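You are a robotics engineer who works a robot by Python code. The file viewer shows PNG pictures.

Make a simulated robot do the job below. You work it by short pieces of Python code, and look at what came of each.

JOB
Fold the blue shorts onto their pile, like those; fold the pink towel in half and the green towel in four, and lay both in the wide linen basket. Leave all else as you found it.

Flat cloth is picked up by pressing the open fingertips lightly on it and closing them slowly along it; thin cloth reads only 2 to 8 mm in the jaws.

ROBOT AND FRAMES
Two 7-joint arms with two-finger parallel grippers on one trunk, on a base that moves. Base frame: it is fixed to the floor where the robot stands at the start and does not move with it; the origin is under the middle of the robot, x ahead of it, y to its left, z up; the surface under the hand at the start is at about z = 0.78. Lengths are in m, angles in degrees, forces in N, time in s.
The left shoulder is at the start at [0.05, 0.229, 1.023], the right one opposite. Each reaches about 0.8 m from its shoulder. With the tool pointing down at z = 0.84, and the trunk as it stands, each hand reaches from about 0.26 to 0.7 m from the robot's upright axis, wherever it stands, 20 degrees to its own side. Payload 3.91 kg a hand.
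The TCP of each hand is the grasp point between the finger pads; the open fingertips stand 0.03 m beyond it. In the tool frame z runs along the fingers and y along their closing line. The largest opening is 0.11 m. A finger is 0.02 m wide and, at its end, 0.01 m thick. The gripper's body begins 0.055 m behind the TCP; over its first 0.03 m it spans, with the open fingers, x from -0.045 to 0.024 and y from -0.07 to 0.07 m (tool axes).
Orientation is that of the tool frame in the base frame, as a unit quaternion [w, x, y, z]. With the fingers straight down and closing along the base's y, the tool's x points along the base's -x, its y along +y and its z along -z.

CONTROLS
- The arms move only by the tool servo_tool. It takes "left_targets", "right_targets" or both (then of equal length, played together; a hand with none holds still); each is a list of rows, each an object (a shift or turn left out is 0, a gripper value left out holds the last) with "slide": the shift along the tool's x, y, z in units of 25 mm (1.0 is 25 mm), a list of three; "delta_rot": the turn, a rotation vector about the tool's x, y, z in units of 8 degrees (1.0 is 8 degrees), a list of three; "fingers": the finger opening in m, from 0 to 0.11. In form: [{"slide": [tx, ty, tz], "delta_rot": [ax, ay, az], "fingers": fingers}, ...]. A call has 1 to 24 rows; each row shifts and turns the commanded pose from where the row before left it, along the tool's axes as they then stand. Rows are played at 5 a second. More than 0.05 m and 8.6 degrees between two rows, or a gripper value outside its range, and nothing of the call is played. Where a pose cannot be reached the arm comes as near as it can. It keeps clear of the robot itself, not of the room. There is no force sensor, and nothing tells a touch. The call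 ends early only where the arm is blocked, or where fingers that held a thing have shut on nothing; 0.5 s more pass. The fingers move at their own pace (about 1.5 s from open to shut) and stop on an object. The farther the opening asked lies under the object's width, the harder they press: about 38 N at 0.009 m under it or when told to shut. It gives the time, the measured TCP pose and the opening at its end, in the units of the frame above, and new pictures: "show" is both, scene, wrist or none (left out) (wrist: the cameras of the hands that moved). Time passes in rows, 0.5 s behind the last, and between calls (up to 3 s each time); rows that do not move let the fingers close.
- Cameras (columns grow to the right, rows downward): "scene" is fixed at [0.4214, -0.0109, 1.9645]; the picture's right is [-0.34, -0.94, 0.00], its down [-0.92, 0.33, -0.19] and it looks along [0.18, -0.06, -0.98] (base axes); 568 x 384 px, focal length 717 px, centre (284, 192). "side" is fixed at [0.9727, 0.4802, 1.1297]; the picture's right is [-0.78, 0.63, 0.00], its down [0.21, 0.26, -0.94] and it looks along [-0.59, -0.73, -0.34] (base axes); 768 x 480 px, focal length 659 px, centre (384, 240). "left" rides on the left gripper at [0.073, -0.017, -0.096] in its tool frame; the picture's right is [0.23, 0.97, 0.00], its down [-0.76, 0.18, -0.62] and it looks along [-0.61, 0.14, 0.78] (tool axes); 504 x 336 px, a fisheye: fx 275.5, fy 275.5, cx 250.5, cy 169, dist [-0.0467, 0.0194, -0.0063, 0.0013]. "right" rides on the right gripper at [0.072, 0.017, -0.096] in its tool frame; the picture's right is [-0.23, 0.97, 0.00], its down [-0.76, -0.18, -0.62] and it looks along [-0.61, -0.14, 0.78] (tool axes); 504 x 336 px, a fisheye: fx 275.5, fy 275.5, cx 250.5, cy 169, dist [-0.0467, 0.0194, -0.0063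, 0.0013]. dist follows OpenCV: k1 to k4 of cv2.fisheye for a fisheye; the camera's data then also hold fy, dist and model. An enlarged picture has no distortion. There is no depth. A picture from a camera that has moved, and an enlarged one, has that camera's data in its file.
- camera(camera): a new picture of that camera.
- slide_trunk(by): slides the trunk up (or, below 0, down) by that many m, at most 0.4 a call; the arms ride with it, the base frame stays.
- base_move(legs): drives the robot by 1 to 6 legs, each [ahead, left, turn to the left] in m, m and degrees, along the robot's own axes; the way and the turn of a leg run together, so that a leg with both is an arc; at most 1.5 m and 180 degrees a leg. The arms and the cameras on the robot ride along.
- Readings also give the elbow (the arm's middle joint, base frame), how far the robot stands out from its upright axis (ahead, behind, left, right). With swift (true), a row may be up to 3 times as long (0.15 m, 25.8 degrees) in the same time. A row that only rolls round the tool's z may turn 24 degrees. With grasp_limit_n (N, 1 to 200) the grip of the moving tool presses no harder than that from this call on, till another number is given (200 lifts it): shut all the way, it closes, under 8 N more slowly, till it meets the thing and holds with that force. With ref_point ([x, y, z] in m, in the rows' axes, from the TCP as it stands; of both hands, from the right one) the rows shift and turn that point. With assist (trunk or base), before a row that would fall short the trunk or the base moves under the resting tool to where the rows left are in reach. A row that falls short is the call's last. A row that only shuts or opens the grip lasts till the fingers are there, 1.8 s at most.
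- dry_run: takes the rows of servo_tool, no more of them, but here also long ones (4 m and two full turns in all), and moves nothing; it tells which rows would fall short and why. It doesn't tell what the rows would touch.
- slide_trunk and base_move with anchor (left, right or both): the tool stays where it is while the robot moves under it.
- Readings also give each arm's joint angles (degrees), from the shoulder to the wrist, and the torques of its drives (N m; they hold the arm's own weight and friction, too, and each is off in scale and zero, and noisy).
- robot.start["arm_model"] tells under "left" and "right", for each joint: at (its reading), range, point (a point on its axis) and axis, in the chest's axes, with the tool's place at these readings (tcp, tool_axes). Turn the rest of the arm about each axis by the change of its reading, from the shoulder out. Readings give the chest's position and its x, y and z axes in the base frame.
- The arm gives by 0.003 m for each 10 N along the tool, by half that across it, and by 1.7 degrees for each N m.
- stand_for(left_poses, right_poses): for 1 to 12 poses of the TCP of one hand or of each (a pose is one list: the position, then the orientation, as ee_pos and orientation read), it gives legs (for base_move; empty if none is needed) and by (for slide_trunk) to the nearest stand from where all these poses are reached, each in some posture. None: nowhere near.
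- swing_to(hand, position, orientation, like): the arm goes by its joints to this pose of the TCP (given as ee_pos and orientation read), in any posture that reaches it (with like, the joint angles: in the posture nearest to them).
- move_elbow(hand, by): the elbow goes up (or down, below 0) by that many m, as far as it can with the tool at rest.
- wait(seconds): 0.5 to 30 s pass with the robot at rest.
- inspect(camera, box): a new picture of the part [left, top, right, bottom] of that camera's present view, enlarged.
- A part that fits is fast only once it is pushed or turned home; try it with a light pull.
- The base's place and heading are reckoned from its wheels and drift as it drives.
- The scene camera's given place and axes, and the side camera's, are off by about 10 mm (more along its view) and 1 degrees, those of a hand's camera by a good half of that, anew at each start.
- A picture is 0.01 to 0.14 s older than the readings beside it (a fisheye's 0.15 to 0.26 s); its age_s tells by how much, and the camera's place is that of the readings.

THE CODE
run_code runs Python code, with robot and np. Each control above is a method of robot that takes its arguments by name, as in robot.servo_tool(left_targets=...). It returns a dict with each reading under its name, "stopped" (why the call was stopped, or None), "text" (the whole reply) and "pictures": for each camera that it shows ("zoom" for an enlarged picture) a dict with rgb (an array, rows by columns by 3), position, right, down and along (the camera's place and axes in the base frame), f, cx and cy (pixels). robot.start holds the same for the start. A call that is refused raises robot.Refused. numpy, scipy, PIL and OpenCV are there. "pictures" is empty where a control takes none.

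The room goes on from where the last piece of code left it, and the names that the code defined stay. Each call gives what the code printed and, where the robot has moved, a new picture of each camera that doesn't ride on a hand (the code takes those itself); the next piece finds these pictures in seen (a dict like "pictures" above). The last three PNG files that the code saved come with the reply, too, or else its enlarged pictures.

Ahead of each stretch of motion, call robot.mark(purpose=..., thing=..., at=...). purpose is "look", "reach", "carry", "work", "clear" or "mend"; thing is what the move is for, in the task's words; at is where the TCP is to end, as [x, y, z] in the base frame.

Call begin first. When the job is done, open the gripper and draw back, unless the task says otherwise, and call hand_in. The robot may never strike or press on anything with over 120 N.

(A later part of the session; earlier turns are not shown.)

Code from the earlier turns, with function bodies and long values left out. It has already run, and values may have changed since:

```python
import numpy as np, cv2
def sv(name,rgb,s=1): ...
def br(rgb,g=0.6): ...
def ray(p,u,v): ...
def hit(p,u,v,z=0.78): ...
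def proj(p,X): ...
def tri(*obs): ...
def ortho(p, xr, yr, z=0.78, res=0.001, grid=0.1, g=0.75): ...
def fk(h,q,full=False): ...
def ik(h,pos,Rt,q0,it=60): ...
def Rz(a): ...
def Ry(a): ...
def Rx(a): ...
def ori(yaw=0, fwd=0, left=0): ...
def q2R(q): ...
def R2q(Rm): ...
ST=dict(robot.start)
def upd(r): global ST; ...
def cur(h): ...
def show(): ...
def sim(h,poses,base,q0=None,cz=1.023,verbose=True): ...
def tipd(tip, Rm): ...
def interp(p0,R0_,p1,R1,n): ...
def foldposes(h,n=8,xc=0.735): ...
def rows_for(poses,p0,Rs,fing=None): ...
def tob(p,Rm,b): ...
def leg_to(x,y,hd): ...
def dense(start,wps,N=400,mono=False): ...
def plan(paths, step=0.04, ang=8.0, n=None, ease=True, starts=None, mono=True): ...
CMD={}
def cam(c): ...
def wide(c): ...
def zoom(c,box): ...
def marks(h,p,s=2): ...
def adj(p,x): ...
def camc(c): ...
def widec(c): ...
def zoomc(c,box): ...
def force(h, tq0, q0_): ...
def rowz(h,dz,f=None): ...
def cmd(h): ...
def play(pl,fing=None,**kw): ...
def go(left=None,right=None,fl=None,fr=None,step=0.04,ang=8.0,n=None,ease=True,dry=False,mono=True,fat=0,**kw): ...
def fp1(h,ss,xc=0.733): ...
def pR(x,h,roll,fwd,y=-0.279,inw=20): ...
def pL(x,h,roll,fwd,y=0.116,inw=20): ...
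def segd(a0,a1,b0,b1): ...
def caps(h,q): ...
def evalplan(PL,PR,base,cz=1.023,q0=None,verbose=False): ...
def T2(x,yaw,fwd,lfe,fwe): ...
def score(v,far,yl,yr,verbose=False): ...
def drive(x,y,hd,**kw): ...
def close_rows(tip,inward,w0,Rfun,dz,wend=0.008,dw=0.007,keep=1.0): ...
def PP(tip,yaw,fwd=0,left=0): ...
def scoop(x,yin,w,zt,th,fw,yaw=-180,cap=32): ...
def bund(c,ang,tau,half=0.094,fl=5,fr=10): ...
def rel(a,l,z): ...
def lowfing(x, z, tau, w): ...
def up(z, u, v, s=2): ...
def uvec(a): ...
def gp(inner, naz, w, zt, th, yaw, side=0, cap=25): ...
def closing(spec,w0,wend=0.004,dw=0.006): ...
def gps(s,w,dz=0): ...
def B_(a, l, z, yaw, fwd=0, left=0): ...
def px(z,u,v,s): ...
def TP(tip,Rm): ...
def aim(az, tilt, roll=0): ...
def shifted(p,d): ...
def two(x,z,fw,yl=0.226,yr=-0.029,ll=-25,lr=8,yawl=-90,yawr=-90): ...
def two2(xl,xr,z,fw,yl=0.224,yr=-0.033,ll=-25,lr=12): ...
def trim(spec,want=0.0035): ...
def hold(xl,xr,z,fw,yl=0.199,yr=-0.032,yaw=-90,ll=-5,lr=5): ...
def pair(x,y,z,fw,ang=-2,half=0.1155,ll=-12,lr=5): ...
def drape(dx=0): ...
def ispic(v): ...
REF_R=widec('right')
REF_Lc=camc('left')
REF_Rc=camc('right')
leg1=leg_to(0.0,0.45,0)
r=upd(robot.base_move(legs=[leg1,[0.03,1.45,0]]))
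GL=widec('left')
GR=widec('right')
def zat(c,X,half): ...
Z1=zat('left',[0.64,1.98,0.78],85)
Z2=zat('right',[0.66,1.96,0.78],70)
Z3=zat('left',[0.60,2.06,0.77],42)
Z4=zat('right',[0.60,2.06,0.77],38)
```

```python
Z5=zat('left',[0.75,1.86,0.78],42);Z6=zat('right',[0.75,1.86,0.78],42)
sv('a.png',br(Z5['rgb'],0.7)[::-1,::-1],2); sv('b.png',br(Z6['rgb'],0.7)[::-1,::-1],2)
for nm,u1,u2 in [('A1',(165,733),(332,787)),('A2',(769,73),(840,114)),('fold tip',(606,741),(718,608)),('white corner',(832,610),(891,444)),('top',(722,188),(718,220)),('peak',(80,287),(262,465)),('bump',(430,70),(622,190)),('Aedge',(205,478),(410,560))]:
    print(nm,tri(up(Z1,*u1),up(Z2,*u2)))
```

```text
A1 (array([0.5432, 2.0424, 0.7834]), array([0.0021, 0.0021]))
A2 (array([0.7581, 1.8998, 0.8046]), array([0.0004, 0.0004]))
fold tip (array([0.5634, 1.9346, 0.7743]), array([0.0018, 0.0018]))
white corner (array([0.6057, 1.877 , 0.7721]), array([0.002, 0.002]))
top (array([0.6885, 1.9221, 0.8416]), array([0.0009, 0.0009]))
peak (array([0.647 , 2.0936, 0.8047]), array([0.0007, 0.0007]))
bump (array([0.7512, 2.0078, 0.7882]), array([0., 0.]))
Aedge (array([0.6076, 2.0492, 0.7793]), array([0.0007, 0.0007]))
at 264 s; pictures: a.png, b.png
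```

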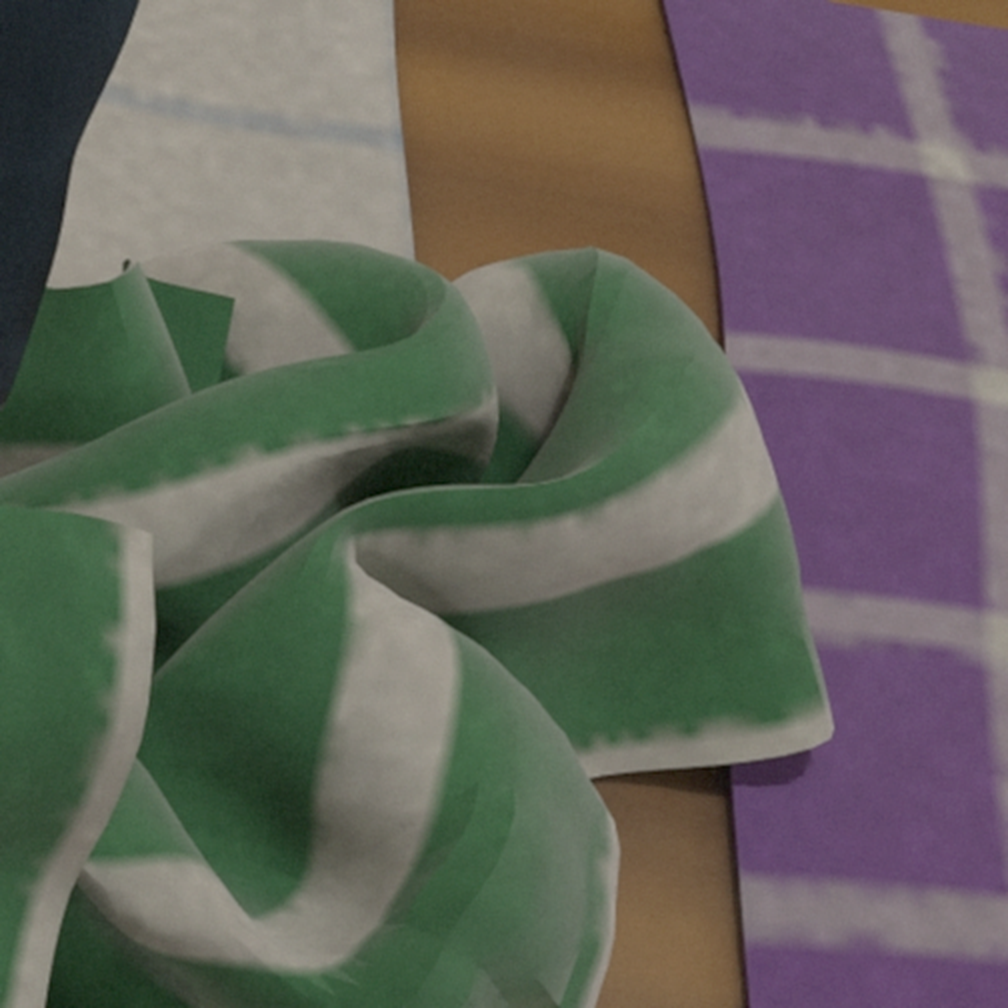

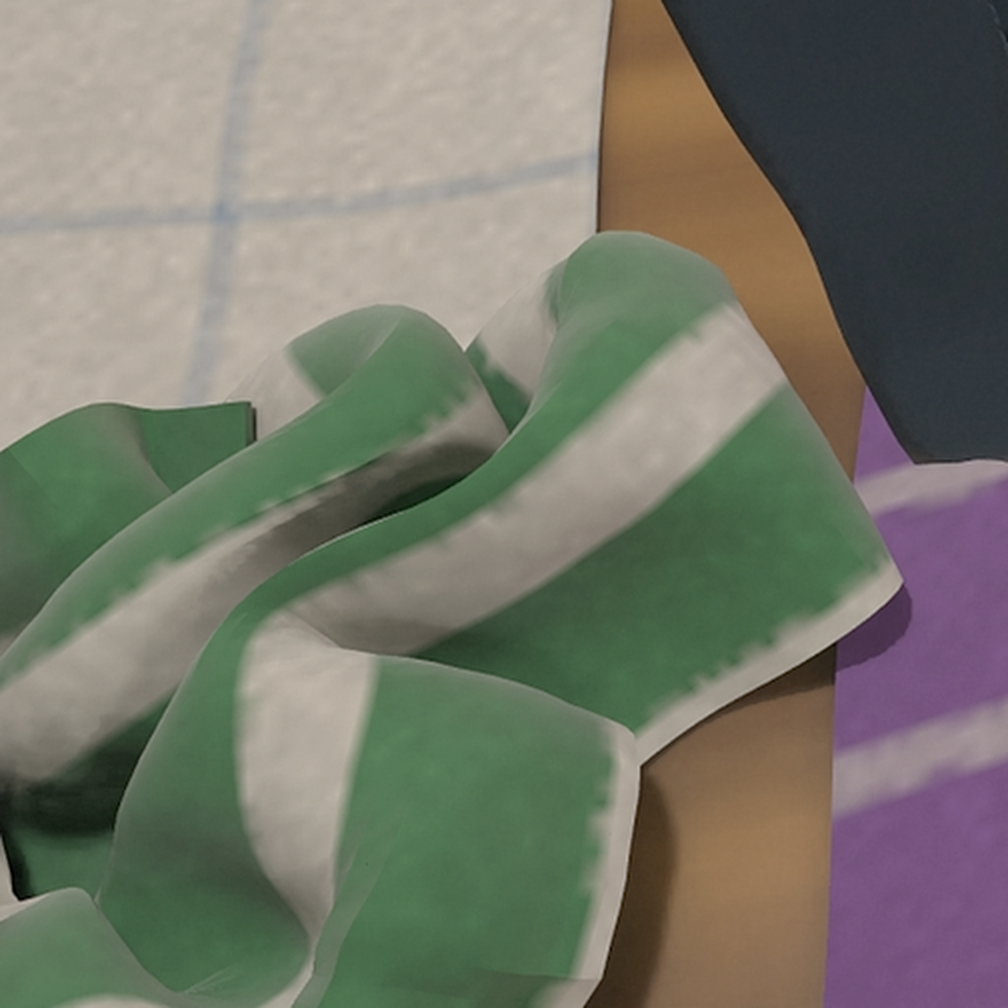

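```python
print('A2',tri(up(Z5,235,298),up(Z6,252,403)),'bend',tri(up(Z5,133,272),up(Z6,100,403)),'B2',tri(up(Z5,832,735),up(Z6,903,582)))
print('stripe pt',tri(up(Z5,232,242),up(Z6,283,347)),'stripe2',tri(up(Z5,740,400),up(Z6,735,303)),tri(up(Z5,778,495),up(Z6,787,380)))
W1=zat('left',[0.6,1.78,0.77],45);W2=zat('right',[0.6,1.78,0.77],45)
sv('a.png',np.hstack([br(W1['rgb'],0.7)[::-1,::-1],br(W2['rgb'],0.7)[::-1,::-1]]),1.5)
base=ST['robot x, y, heading']
SL=dict(inner=(0.558,2.066),naz=-90,zt=0.768,th=0.001,yaw=0)
PL=[gps(SL,0.036,0.12),gps(SL,0.036,0.04),gps(SL,0.036),PP((0.59,2.07,0.90),-20,10),PP((0.64,2.11,1.05),-55,28),PP((0.66,2.14,1.2),-80,42),PP((0.65,2.16,1.30),-90,50)]
for fw in(0,12):
    PR=[PP((0.72,1.87,0.92),-70,fw),PP((0.756,1.912,0.84),-90,fw),PP((0.756,1.912,0.787),-90,fw),PP((0.745,1.89,0.91),-90,18),PP((0.71,1.84,1.05),-90,30),PP((0.68,1.79,1.2),-90,42),PP((0.65,1.76,1.30),-90,50)]
    print(fw,evalplan(PL,PR,base,cz=1.098,verbose=(fw==12)))
    print(fw,evalplan(PL,PR,[0.15,1.96,0],cz=1.098))
```

```text
A2 (array([0.7574, 1.8992, 0.8057]), array([0.0004, 0.0004])) bend (array([0.7542, 1.9169, 0.8152]), array([0.0011, 0.0011])) B2 (array([0.7127, 1.8036, 0.7783]), array([0.0001, 0.0001]))
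stripe pt (array([0.7722, 1.8983, 0.8006]), array([0.0007, 0.0007])) stripe2 (array([0.755 , 1.822 , 0.8054]), array([0.0017, 0.0017])) (array([0.7422, 1.8156, 0.7991]), array([0.0012, 0.0012]))
0 (np.float64(0.09), np.float64(0.082), np.float64(0.168), 2)
0 (np.float64(0.0), np.float64(0.091), np.float64(0.188), 20)
left [0.558 2.047 0.919] [ 95.  44. -95.  99.  93. -89.  58.] 0.0 0.0
right [0.714 1.87  0.95 ] [  96.  -13. -100.   24.  -84.   81.  -75.] 0.0 0.0
left [0.558 2.047 0.839] [ 86.  43. -98.  98.  85. -82.  58.] 0.0 0.0
right [0.75  1.912 0.869] [  86.  -21. -101.    4.  -86.   73.  -63.] 0.063 3.9
left [0.558 2.047 0.799] [ 81.  42. -98.  96.  81. -78.  58.] 0.0 0.0
right [0.75  1.912 0.816] [  80.  -21. -102.    4.  -88.   68.  -62.] 0.065 4.3
left [0.585 2.07  0.931] [ 94.  49. -92. 102.  85. -85.  36.] 0.0 0.0
right [0.736 1.89  0.939] [ 93. -21. -98.   9. -90.  75. -60.] 0.015 1.3
left [0.626 2.11  1.079] [108.  53. -87.  99.  82. -87.  -6.] 0.0 0.0
right [0.695 1.84  1.076] [111.   6. -97.  62. -94.  78. -35.] 0.0 0.0
left [0.64  2.14  1.223] [120.  51. -82.  89.  81. -89. -40.] 0.0 0.0
right [0.66  1.79  1.222] [125.  16. -93.  72. -94.  82. -36.] 0.0 0.0
left [0.627 2.16  1.319] [129.  48. -80.  81.  81. -91. -57.] 0.0 0.0
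right [0.627 1.76  1.319] [133.  20. -90.  73. -94.  85. -39.] 0.0 0.0
12 (np.float64(0.074), np.float64(0.075), np.float64(0.165), 2)
12 (np.float64(0.0), np.float64(0.071), np.float64(0.188), 20)
at 264 s; pictures: a.png
```

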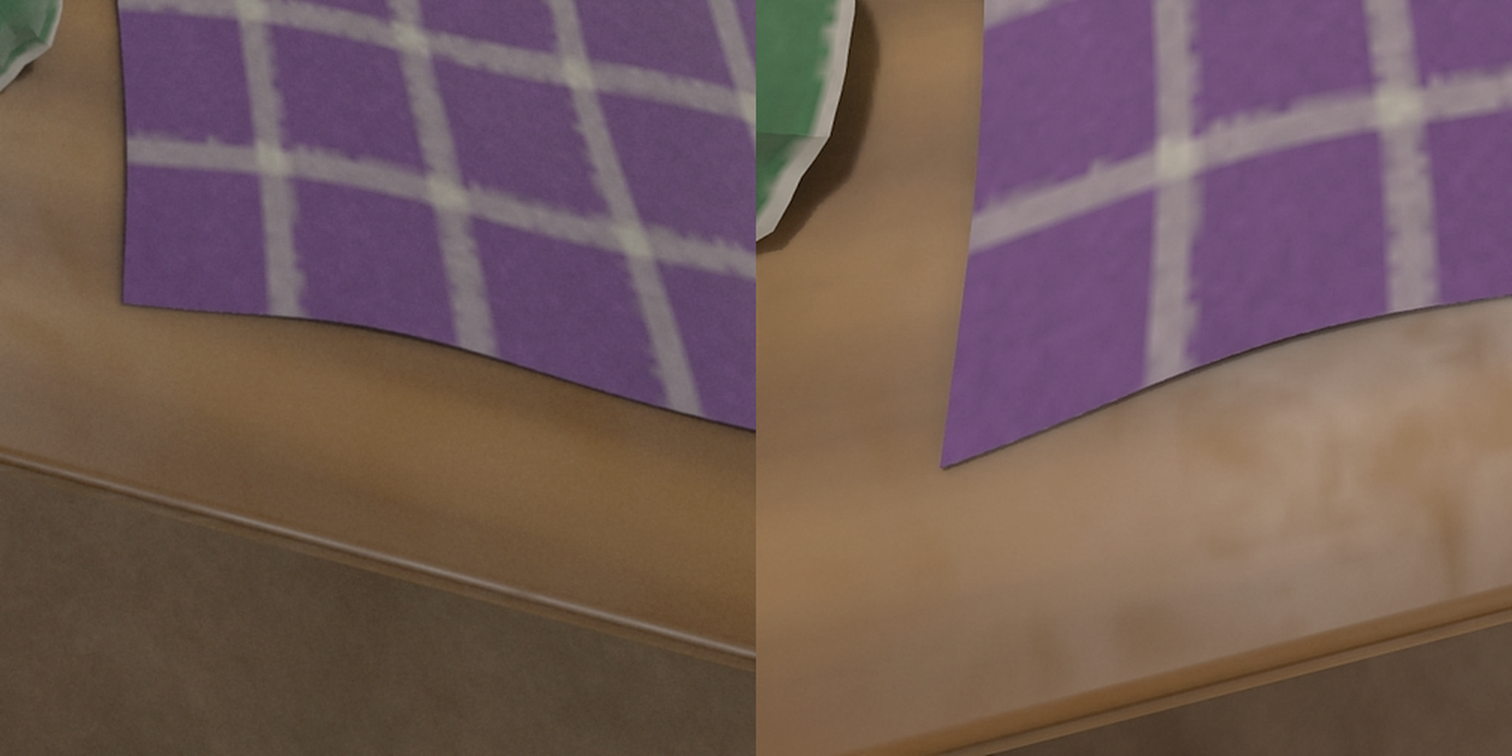

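```python
for u1,u2 in [((123,302),(943-756,467)),((270,158),(1173-756,158)),((449,194),(1396-756,105))]:
    print(tri(up(W1,*u1,1.5),up(W2,*u2,1.5)))
WH0=[hit(*up(Z2,*uv),z=0.772) for uv in[(80,617),(891,444),(467,21)]]; print(np.round(WH0,3))
robot.mark(purpose='reach',thing='green towel',at=[0.558,2.047,0.80])
drive(0.15,1.96,-2.5); show()
G2L=widec('left');G2R=widec('right')
sv('a.png',np.hstack([ortho(G2L,(0.45,0.9),(1.75,2.25),z=0.772,res=0.0007,grid=0.05),ortho(G2R,(0.45,0.9),(1.75,2.25),z=0.772,res=0.0007,grid=0.05)]))
Z7=zat('right',[0.755,1.91,0.80],40); sv('b.png',br(Z7['rgb'],0.7)[::-1,::-1],2)
Z8=zat('left',[0.755,1.91,0.80],40); sv('c.png',br(Z8['rgb'],0.7)[::-1,::-1],2)
```

```text
(array([0.586 , 1.8285, 0.7716]), array([0.0021, 0.0021]))
(array([0.6367, 1.7774, 0.7708]), array([0.0019, 0.0019]))
(array([0.6353, 1.7259, 0.7718]), array([0.002, 0.002]))
[[0.621 2.168 0.772]
 [0.604 1.877 0.772]
 [0.911 2.145 0.772]]
left [0.6484 2.0942 1.0495] z [-0. -0. -1.] x [-1.    0.03  0.  ] w 0.04 q [104.7, 33.6, -85.6, 87.2, 102.1, -102.9, 55.8] tq [12.4, -0.59, 5.19, -1.05, 0.01, -0.08, 0.06]
right [0.6374 1.7934 1.0498] z [-0. -0. -1.] x [-1.    0.03 -0.  ] w 0.0395 q [115.9, 31.7, -101.8, 86.7, -68.4, 93.6, -127.0] tq [14.87, -1.21, 7.16, -2.73, 0.0, 0.03, 0.08]
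base [0.1518, 1.9627, -2.2] chest [0.1519, 1.9586, 1.0981] out [0.54, 0.3, 0.45, 0.44] t 265.3 stopped None
at 265 s; pictures: scene, side, a.png, b.png, c.png
```

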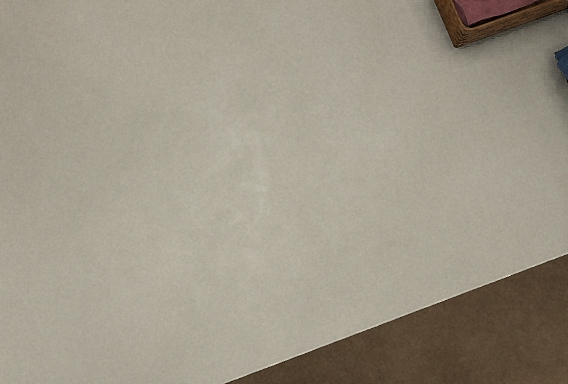

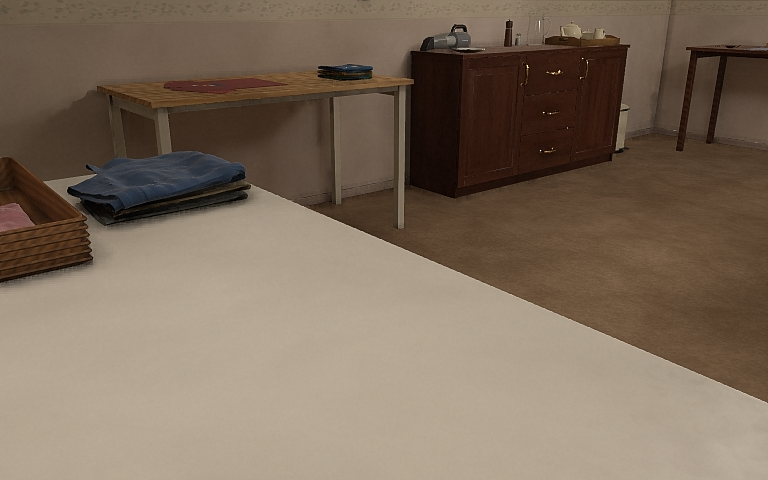

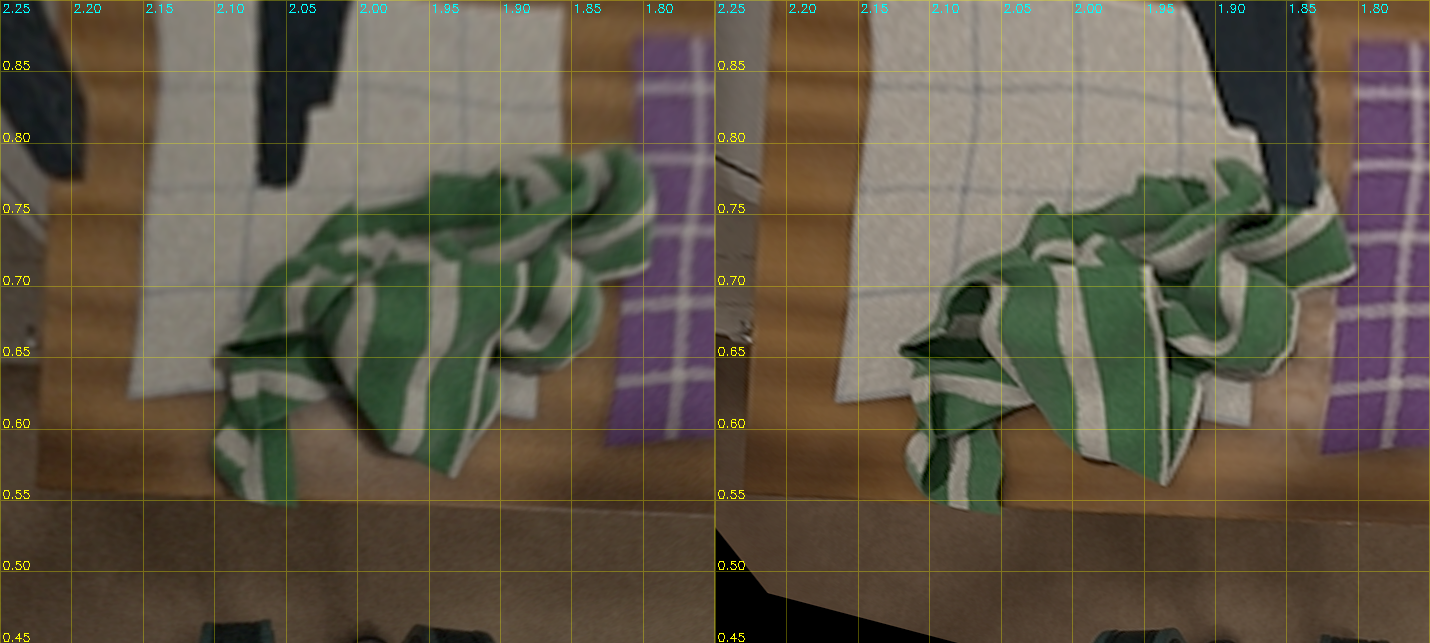

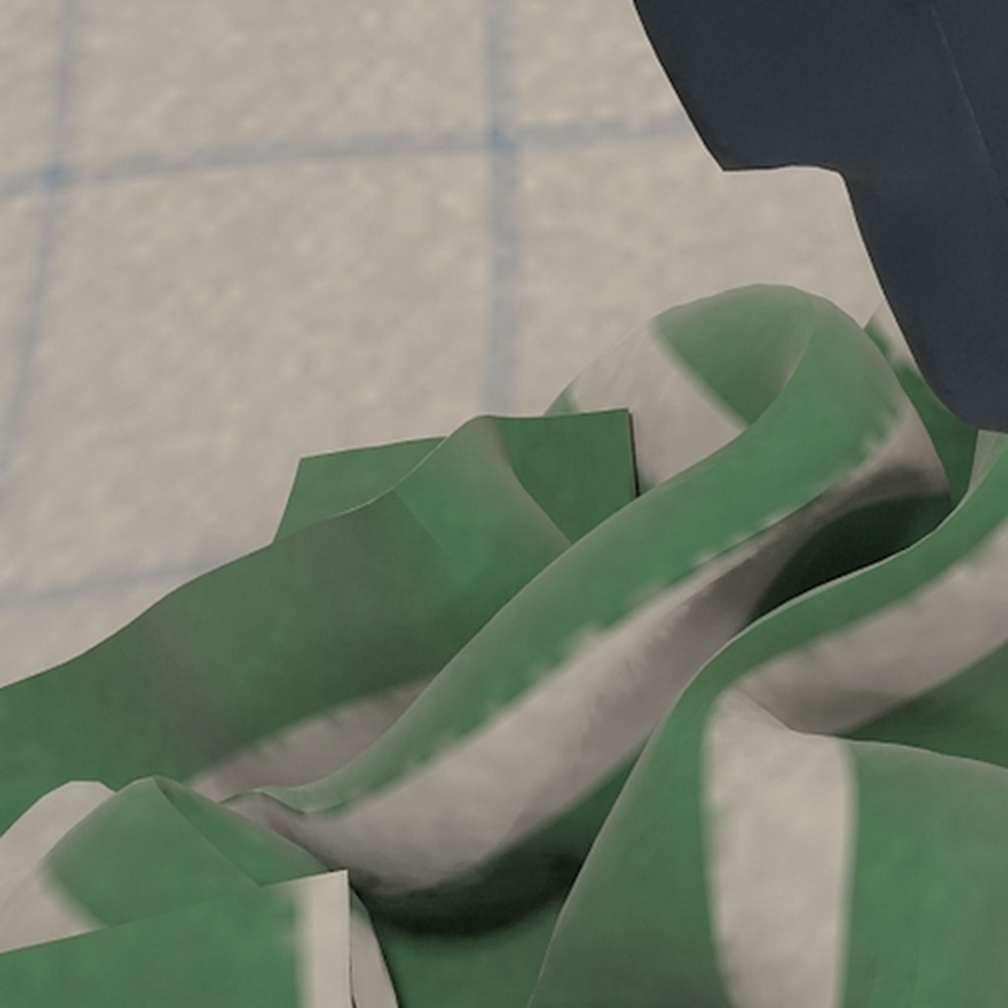

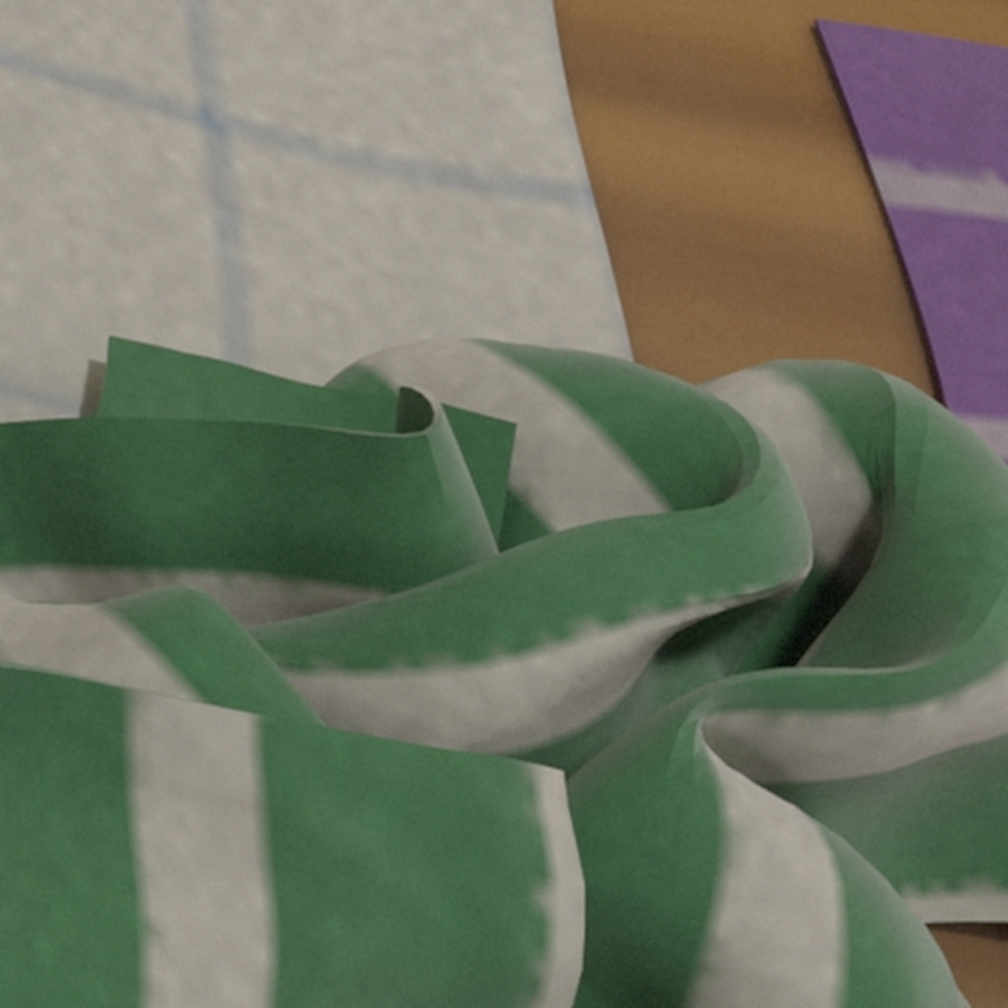

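```python
print('A2 true',tri(up(Z8,110,337),up(Z7,301,458)))
print('sharp fold',tri(up(Z8,515,423),up(Z7,630,409)))
print('curl',tri(up(Z8,435,420),up(Z7,485,417)))
print('top',tri(up(Z8,563,770),up(Z7,348,872)))
print('white cross',tri(up(Z8,210,122),up(Z7,502,138)))
Z9=zat('right',[0.74,1.99,0.79],45); Z10=zat('left',[0.72,2.0,0.80],50)
sv('a.png',br(Z9['rgb'],0.7)[::-1,::-1],2); sv('b.png',br(Z10['rgb'],0.7)[::-1,::-1],2)
```

```text
A2 true (array([0.7749, 1.9519, 0.7807]), array([0.0006, 0.0006]))
sharp fold (array([0.7575, 1.8981, 0.805 ]), array([0.0011, 0.0011]))
curl (array([0.7535, 1.9143, 0.8141]), array([0.0013, 0.0013]))
top (array([0.6883, 1.9194, 0.8421]), array([0.0014, 0.0014]))
white cross (array([0.8307, 1.9269, 0.7704]), array([0.0002, 0.0002]))
at 265 s; pictures: a.png, b.png
```

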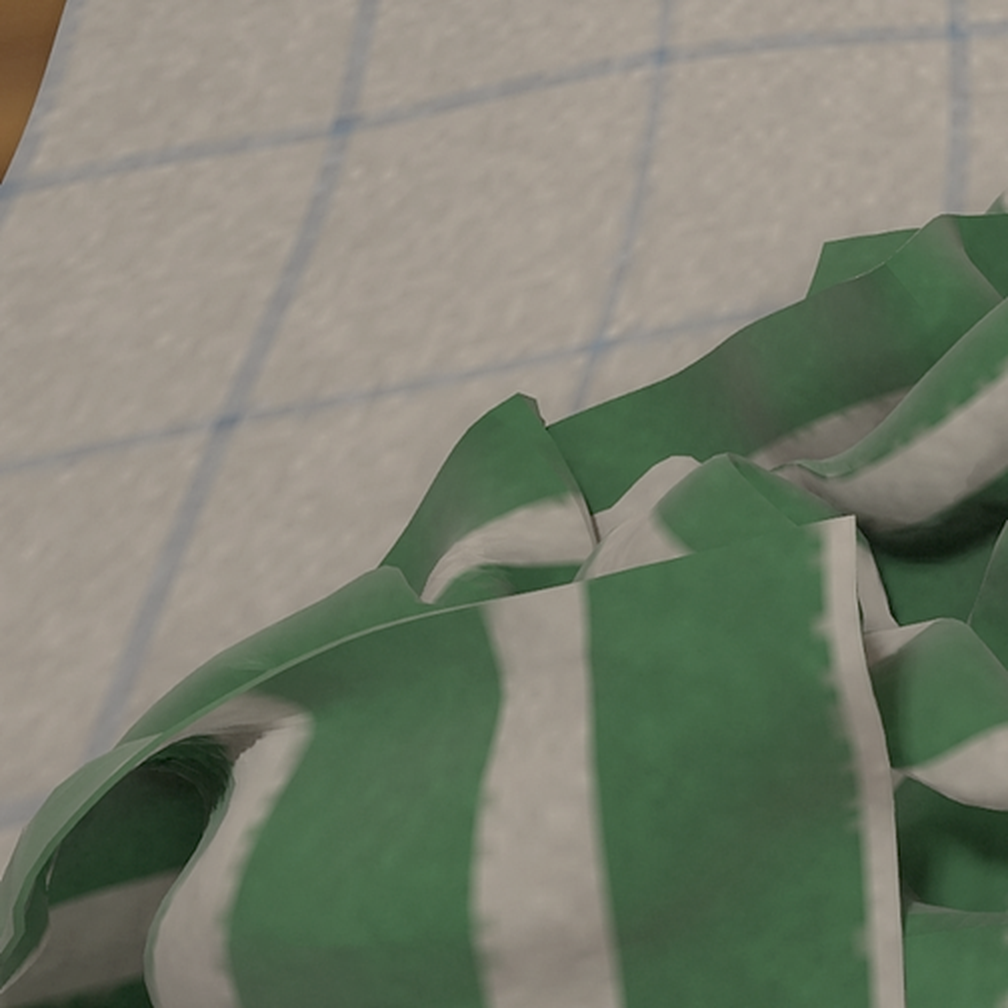

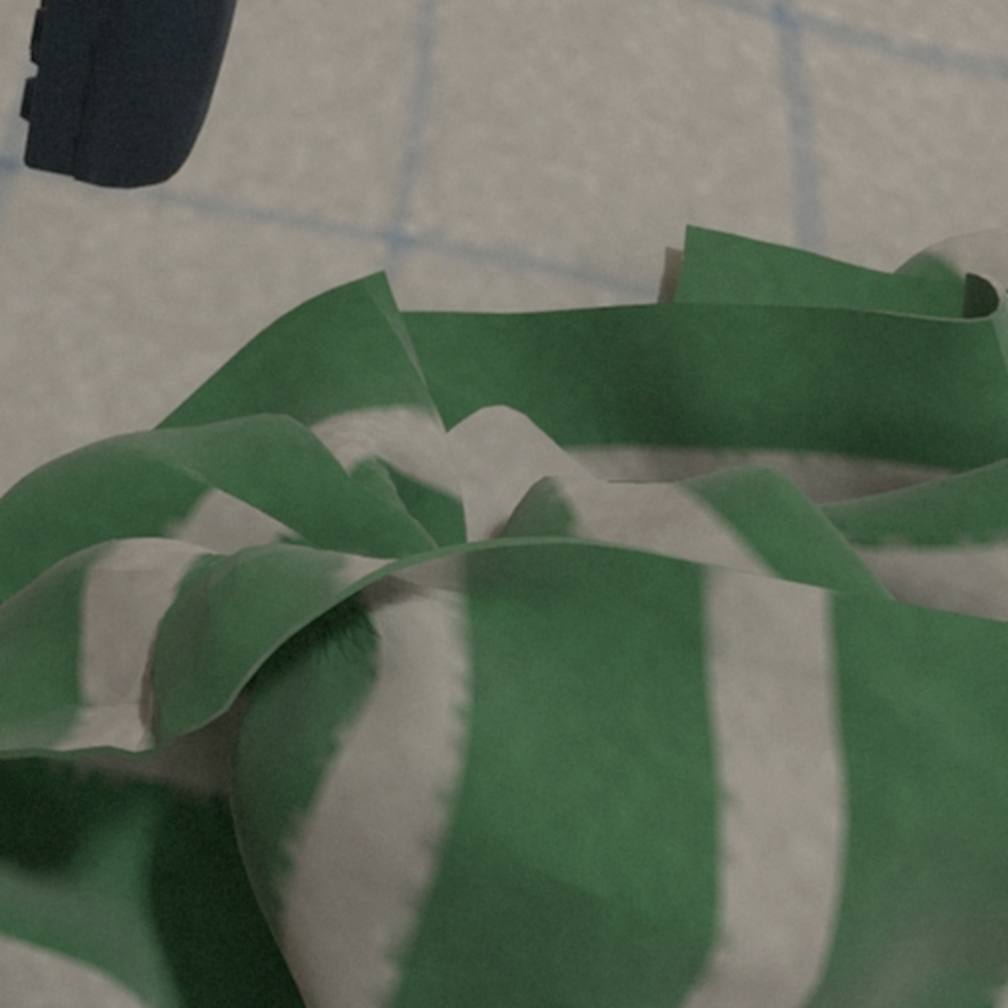

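```python
Y1=zat('left',[0.665,1.94,0.825],40); Y2=zat('right',[0.665,1.94,0.825],40)
sv('a.png',br(Y1['rgb'],0.7)[::-1,::-1],2); sv('b.png',br(Y2['rgb'],0.7)[::-1,::-1],2)
```

```text
at 265 s; pictures: a.png, b.png
```

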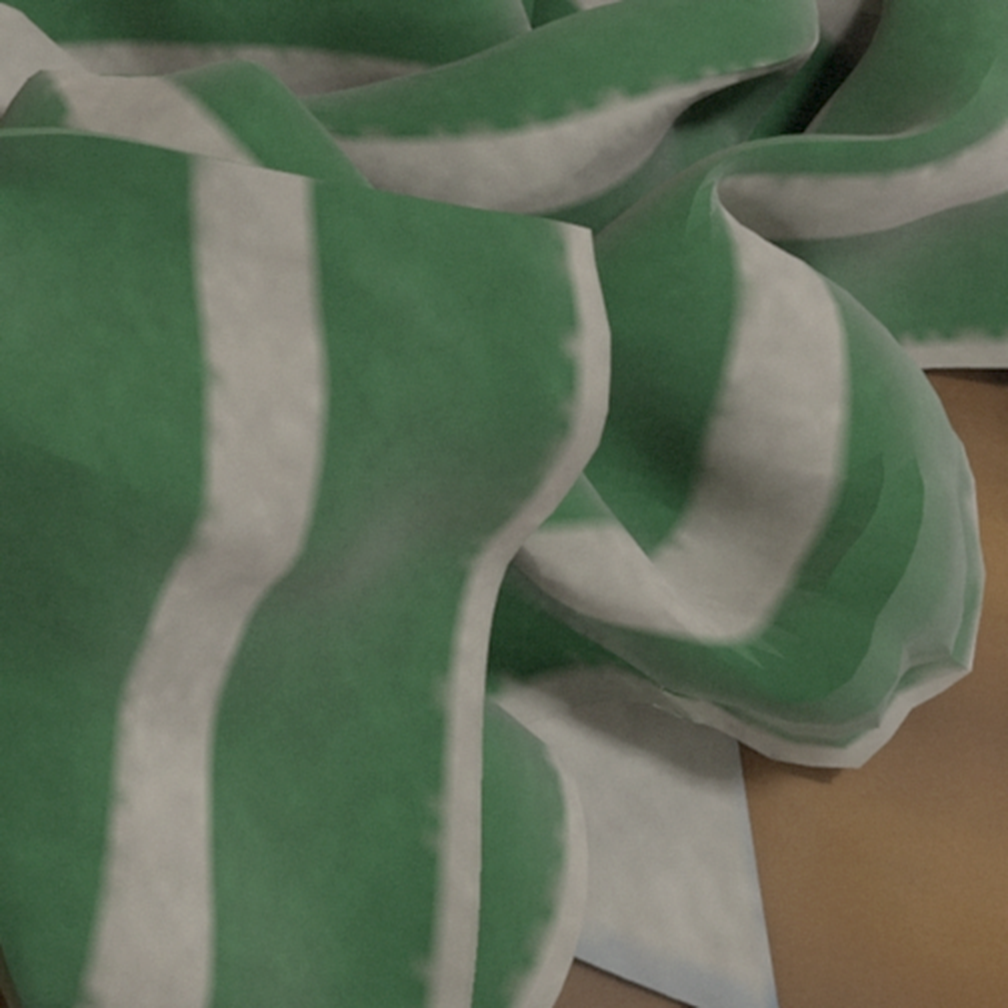

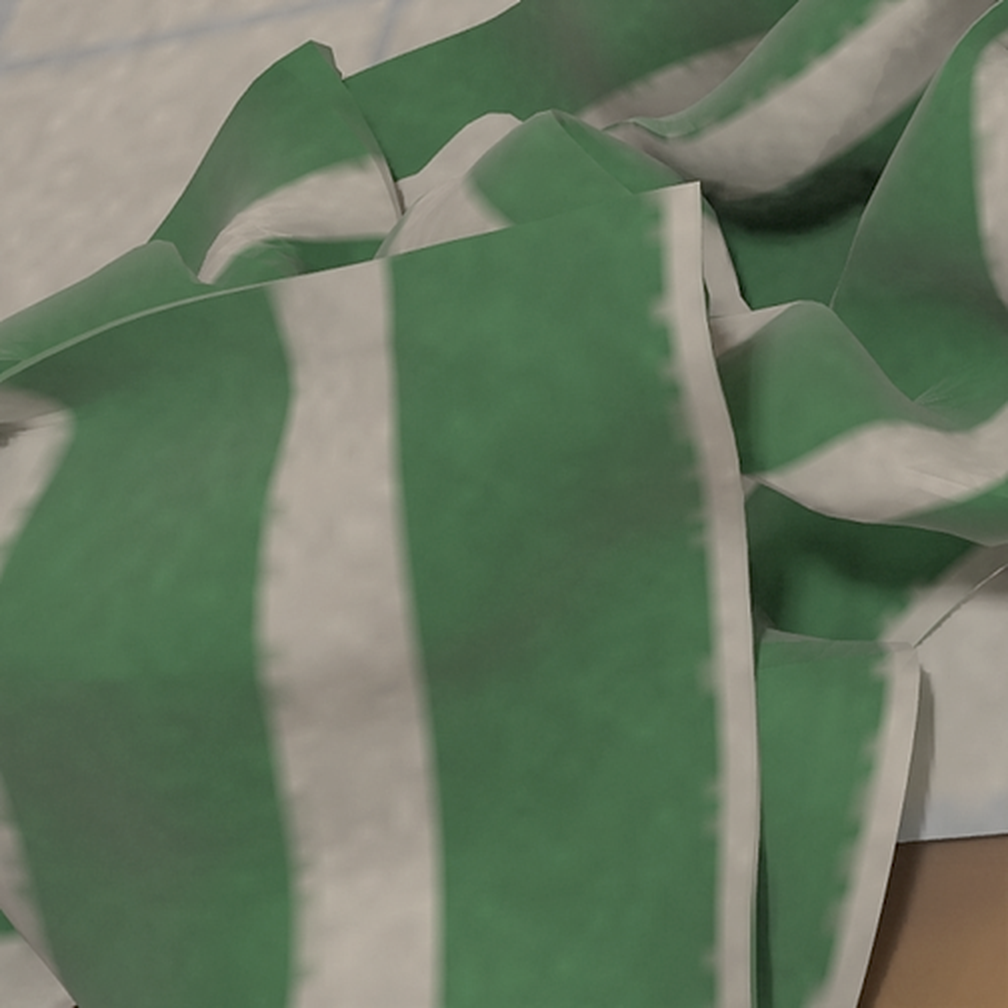

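```python
def curve3(P1,c1,P2,c2,s=2,off=0.0):
    c2=np.array(c2,float); t=np.linspace(0,len(c2)-1,200); C2=np.c_[np.interp(t,range(len(c2)),c2[:,0]),np.interp(t,range(len(c2)),c2[:,1])]
    out=[]
    for uv in c1:
        o=up(P1,*uv,s); d1=ray(*o); o1=np.array(P1['position']); best=None
        for w in C2:
            o_=up(P2,*w,s); d2=ray(*o_); n=np.cross(d1,d2); n/=np.linalg.norm(n); e=(np.array(P2['position'])-o1)@n
            if best is None or abs(e-off)<best[0]: best=(abs(e-off),o_)
        out.append(tri(o,best[1])[0])
    return np.array(out)
o=up(Y1,591,230);o2=up(Y2,699,183); n=np.cross(ray(*o),ray(*o2)); n/=np.linalg.norm(n); off=(np.array(Y2['position'])-np.array(Y1['position']))@n; print(tri(o,o2),off)
print(curve3(Y1,[(591,230),(605,315),(608,400),(585,465),(520,548),(492,610),(484,720),(480,850),(474,990)],Y2,[(699,183),(704,290),(718,370),(738,450),(748,560),(755,680),(757,820),(755,1000)],off=off))
print(curve3(Y1,[(314,178),(320,280),(328,380),(318,490),(295,570),(250,620),(218,700),(212,850)],Y2,[(387,257),(392,380),(402,500),(418,640),(436,770),(443,900),(440,1005)],off=off))
print(tri(up(Y1,192,155),up(Y2,272,282)))
```

```text
(array([0.6881, 1.9194, 0.8423]), array([0.0014, 0.0014])) -0.0027878303828327605
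[[0.6881 1.9194 0.8423]
 [0.6772 1.9189 0.8411]
 [0.6672 1.9185 0.8372]
 [0.6605 1.9191 0.8295]
 [0.6523 1.9223 0.814 ]
 [0.6453 1.9239 0.8065]
 [0.6323 1.9246 0.801 ]
 [0.6174 1.9254 0.7966]
 [0.6019 1.9266 0.7924]]
[[0.6862 1.9589 0.8476]
 [0.6735 1.9582 0.8445]
 [0.6616 1.9572 0.8414]
 [0.6492 1.9573 0.8347]
 [0.6406 1.9585 0.8273]
 [0.6355 1.9614 0.8174]
 [0.6267 1.9633 0.8083]
 [0.6098 1.9634 0.8026]]
(array([0.6875, 1.9748, 0.8459]), array([0.0009, 0.0009]))
at 265 s; pictures: none, as the robot has not moved
```

```python
base=ST['robot x, y, heading']
SL=dict(inner=(0.559,2.066),naz=-90,zt=0.769,th=0.001,yaw=0)
RB=ori(0,0,55); tB=np.array([0.679,1.945,0.835])
PL=[gps(SL,0.038,0.12),gps(SL,0.038,0.04),gps(SL,0.038),PP((0.575,2.07,0.87),-15,5,-5),PP((0.615,2.09,0.98),-65,15,-12),PP((0.65,2.11,1.10),-120,25,-22),PP((0.665,2.12,1.22),-165,33,-30),PP((0.665,2.125,1.33),-180,38,-33)]
PR=[PP((0.665,1.85,0.93),0,0,35),TP(tB-0.05*RB[:,2],RB),TP(tB,RB),PP((0.68,1.93,0.90),0,3,52),PP((0.675,1.90,0.99),0,12,46),PP((0.67,1.86,1.10),0,22,40),PP((0.665,1.83,1.22),0,32,35),PP((0.665,1.815,1.33),0,38,33)]
print(evalplan(PL,PR,base,cz=1.098,verbose=True))
```

```text
left [0.559 2.046 0.92 ] [ 97.  33. -96. 111.  95. -87.  79.] 0.0 0.0
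right [0.665 1.833 0.955] [  87.   41.  -83.   86.  -66.   71. -140.] 0.0 0.0
left [0.559 2.046 0.84 ] [  89.   32. -101.  110.   85.  -81.   80.] 0.0 0.0
right [0.679 1.879 0.881] [  67.   36.  -73.   78.  -60.   60. -157.] 0.0 0.0
left [0.559 2.046 0.8  ] [  83.   32. -102.  107.   79.  -78.   80.] 0.0 0.0
right [0.679 1.92  0.852] [  62.   30.  -70.   76.  -66.   57. -155.] 0.0 0.0
left [0.572 2.073 0.901] [ 92.  42. -95. 115.  87. -81.  61.] 0.0 0.0
right [0.679 1.906 0.919] [  68.   34.  -68.   83.  -70.   60. -145.] 0.0 0.0
left [0.607 2.096 1.011] [102.  49. -86. 114.  93. -82.   3.] 0.0 0.0
right [0.669 1.879 1.012] [  79.   40.  -67.   95.  -76.   63. -133.] 0.0 0.0
left [0.638 2.121 1.126] [108.  53. -77. 107.  99. -81. -61.] 0.0 0.0
right [0.66  1.841 1.124] [  93.   44.  -64.   98.  -78.   72. -126.] 0.0 0.0
left [0.649 2.134 1.245] [ 114.   50.  -68.   95.  102.  -84. -111.] 0.0 0.0
right [0.65  1.814 1.245] [ 109.   42.  -63.   91.  -78.   81. -126.] 0.0 0.0
left [0.648 2.14  1.355] [ 124.   42.  -64.   77.  103.  -91. -130.] 0.0 0.0
right [0.648 1.8   1.355] [ 122.   35.  -64.   74.  -78.   89. -131.] 0.0 0.0
(np.float64(0.0), np.float64(0.09), np.float64(0.185), 15)
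at 265 s; pictures: none, as the robot has not moved
```

```python
Lw=[gps(SL,0.038,0.13),gps(SL,0.038,0.035)]; Rw=[PP((0.66,1.845,0.935),0,0,36),TP(tB-0.05*RB[:,2],RB)]
if go(Lw,Rw,dry=True):
    robot.mark(purpose='reach',thing='green towel',at=gps(SL,0.038)[0].round(3).tolist())
    go(Lw,Rw,fl=0.038,fr=0.04,mono=False); show()
    H1=zoomc('left',[150,50,370,230]); H2=zoomc('right',[130,50,350,230])
    def marks(P,pts,s=2):
        im=np.ascontiguousarray(cv2.resize(br(P['rgb'],0.7),None,fx=s,fy=s,interpolation=cv2.INTER_CUBIC))
        for X in pts:
            u,v=proj(P,X); cv2.circle(im,(int((u+.5)*s),int((v+.5)*s)),4,(255,0,0),-1)
        return im[::-1,::-1]
    sv('a.png',marks(H1,[[0.5432,2.0424,0.7834],[0.549,2.066,0.772],[0.569,2.066,0.772],[0.549,2.028,0.772],[0.569,2.028,0.772]]))
    sv('b.png',marks(H2,[[0.6881,1.9194,0.8423],[0.6672,1.9185,0.8372],[0.6862,1.9589,0.8476]]))
```

```text
9 rows: every row is in reach
left 9 rows; off [ 0.1  0.6 -0.3] mm 0.3 deg; w 0.037
right 9 rows; off [0.1 0.9 0.5] mm 0.4 deg; w 0.0395
left [0.5591 2.0469 0.8343] z [ 0.    0.02 -1.  ] x [-1. -0. -0.] w 0.037 q [85.4, 33.4, -98.4, 109.8, 82.2, -82.3, 79.5] tq [11.39, -0.19, 5.11, 0.67, 0.0, -0.13, 0.09]
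right [0.6791 1.8804 0.8814] z [-0.    0.82 -0.57] x [-1. -0. -0.] w 0.0395 q [75.5, 36.8, -86.7, 78.6, -48.9, 53.3, -161.6] tq [16.41, 0.22, 7.74, 0.99, 0.49, -0.3, 0.12]
base [0.152, 1.963, -2.3] chest [0.152, 1.9588, 1.0979] out [0.58, 0.3, 0.44, 0.46] t 267.7 stopped None
at 268 s; pictures: scene, side, a.png, b.png
```

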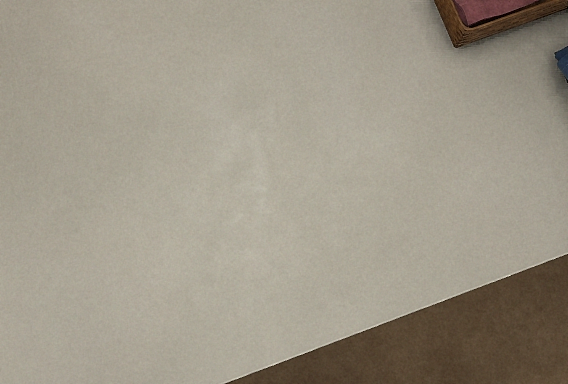

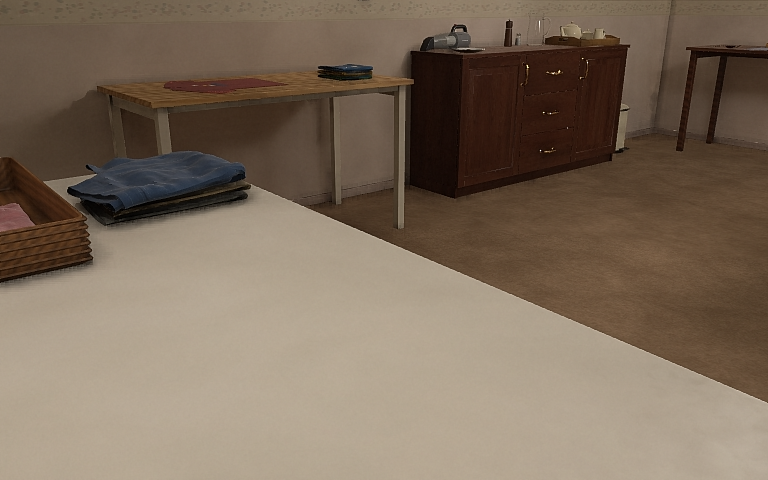

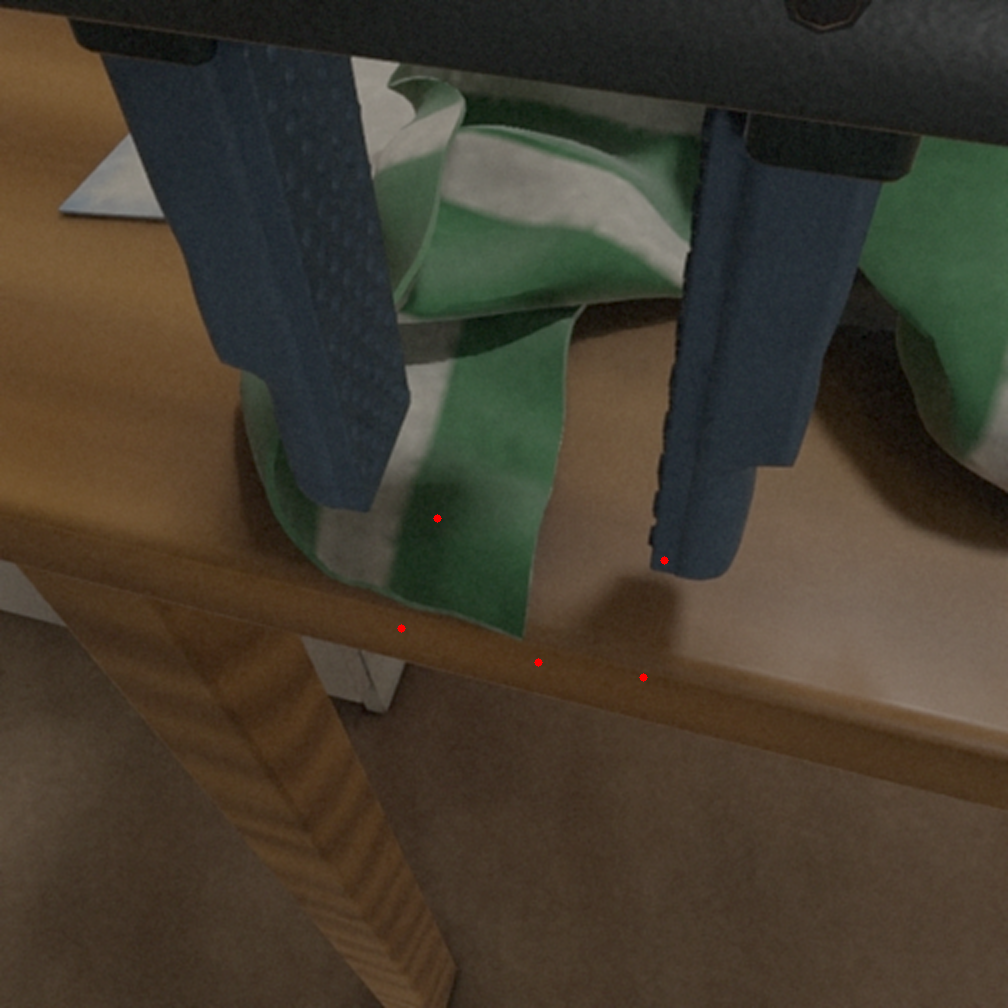

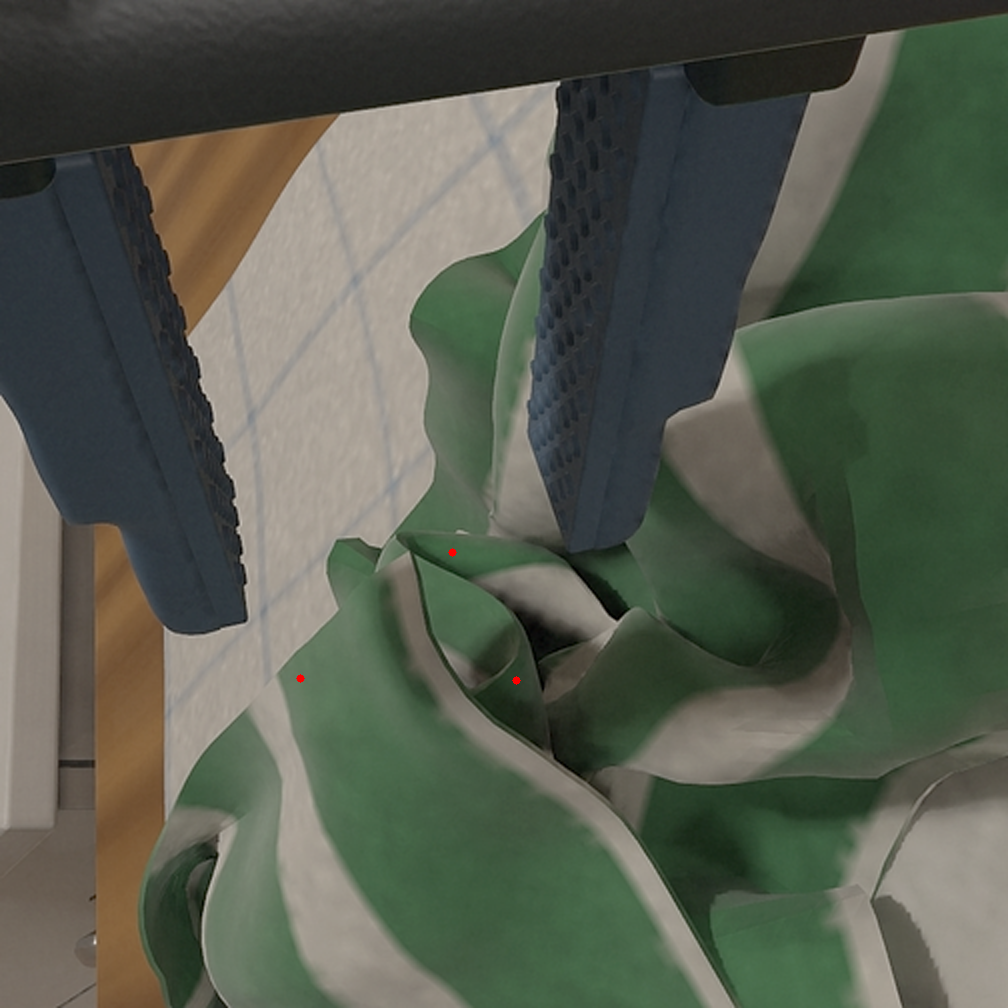

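```python
print('A1',hit(*up(H1,523,637),z=0.783).round(4),hit(*up(H1,523,637),z=0.778).round(4),tri(up(H1,523,637),up(Z1,165,733)))
print('stripe edge at end',hit(*up(H1,388,592),z=0.772).round(4),'table edge',hit(*up(H1,560,648),z=0.770).round(4),hit(*up(H1,100,548),z=0.770).round(4),'white corner',hit(*up(H1,60,212),z=0.771).round(4))
print('B1',tri(up(H2,412,553),up(Y2,699,183)),tri(up(H2,412,553),up(Y1,591,230)))
H3=zat('right',[0.68,1.925,0.84],35); sv('a.png',br(H3['rgb'],0.65)[::-1,::-1],2)
```

```text
A1 [0.5467 2.0455 0.783 ] [0.5489 2.0463 0.778 ] (array([0.5449, 2.0435, 0.7867]), array([0.0015, 0.0015]))
stripe edge at end [0.5544 2.07   0.772 ] table edge [0.5518 2.0414 0.77  ] [0.553  2.1203 0.77  ] white corner [0.6253 2.1667 0.771 ]
B1 (array([0.6824, 1.9142, 0.8546]), array([0.0007, 0.0007])) (array([0.688 , 1.9218, 0.848 ]), array([0.0006, 0.0006]))
at 268 s; pictures: a.png
```

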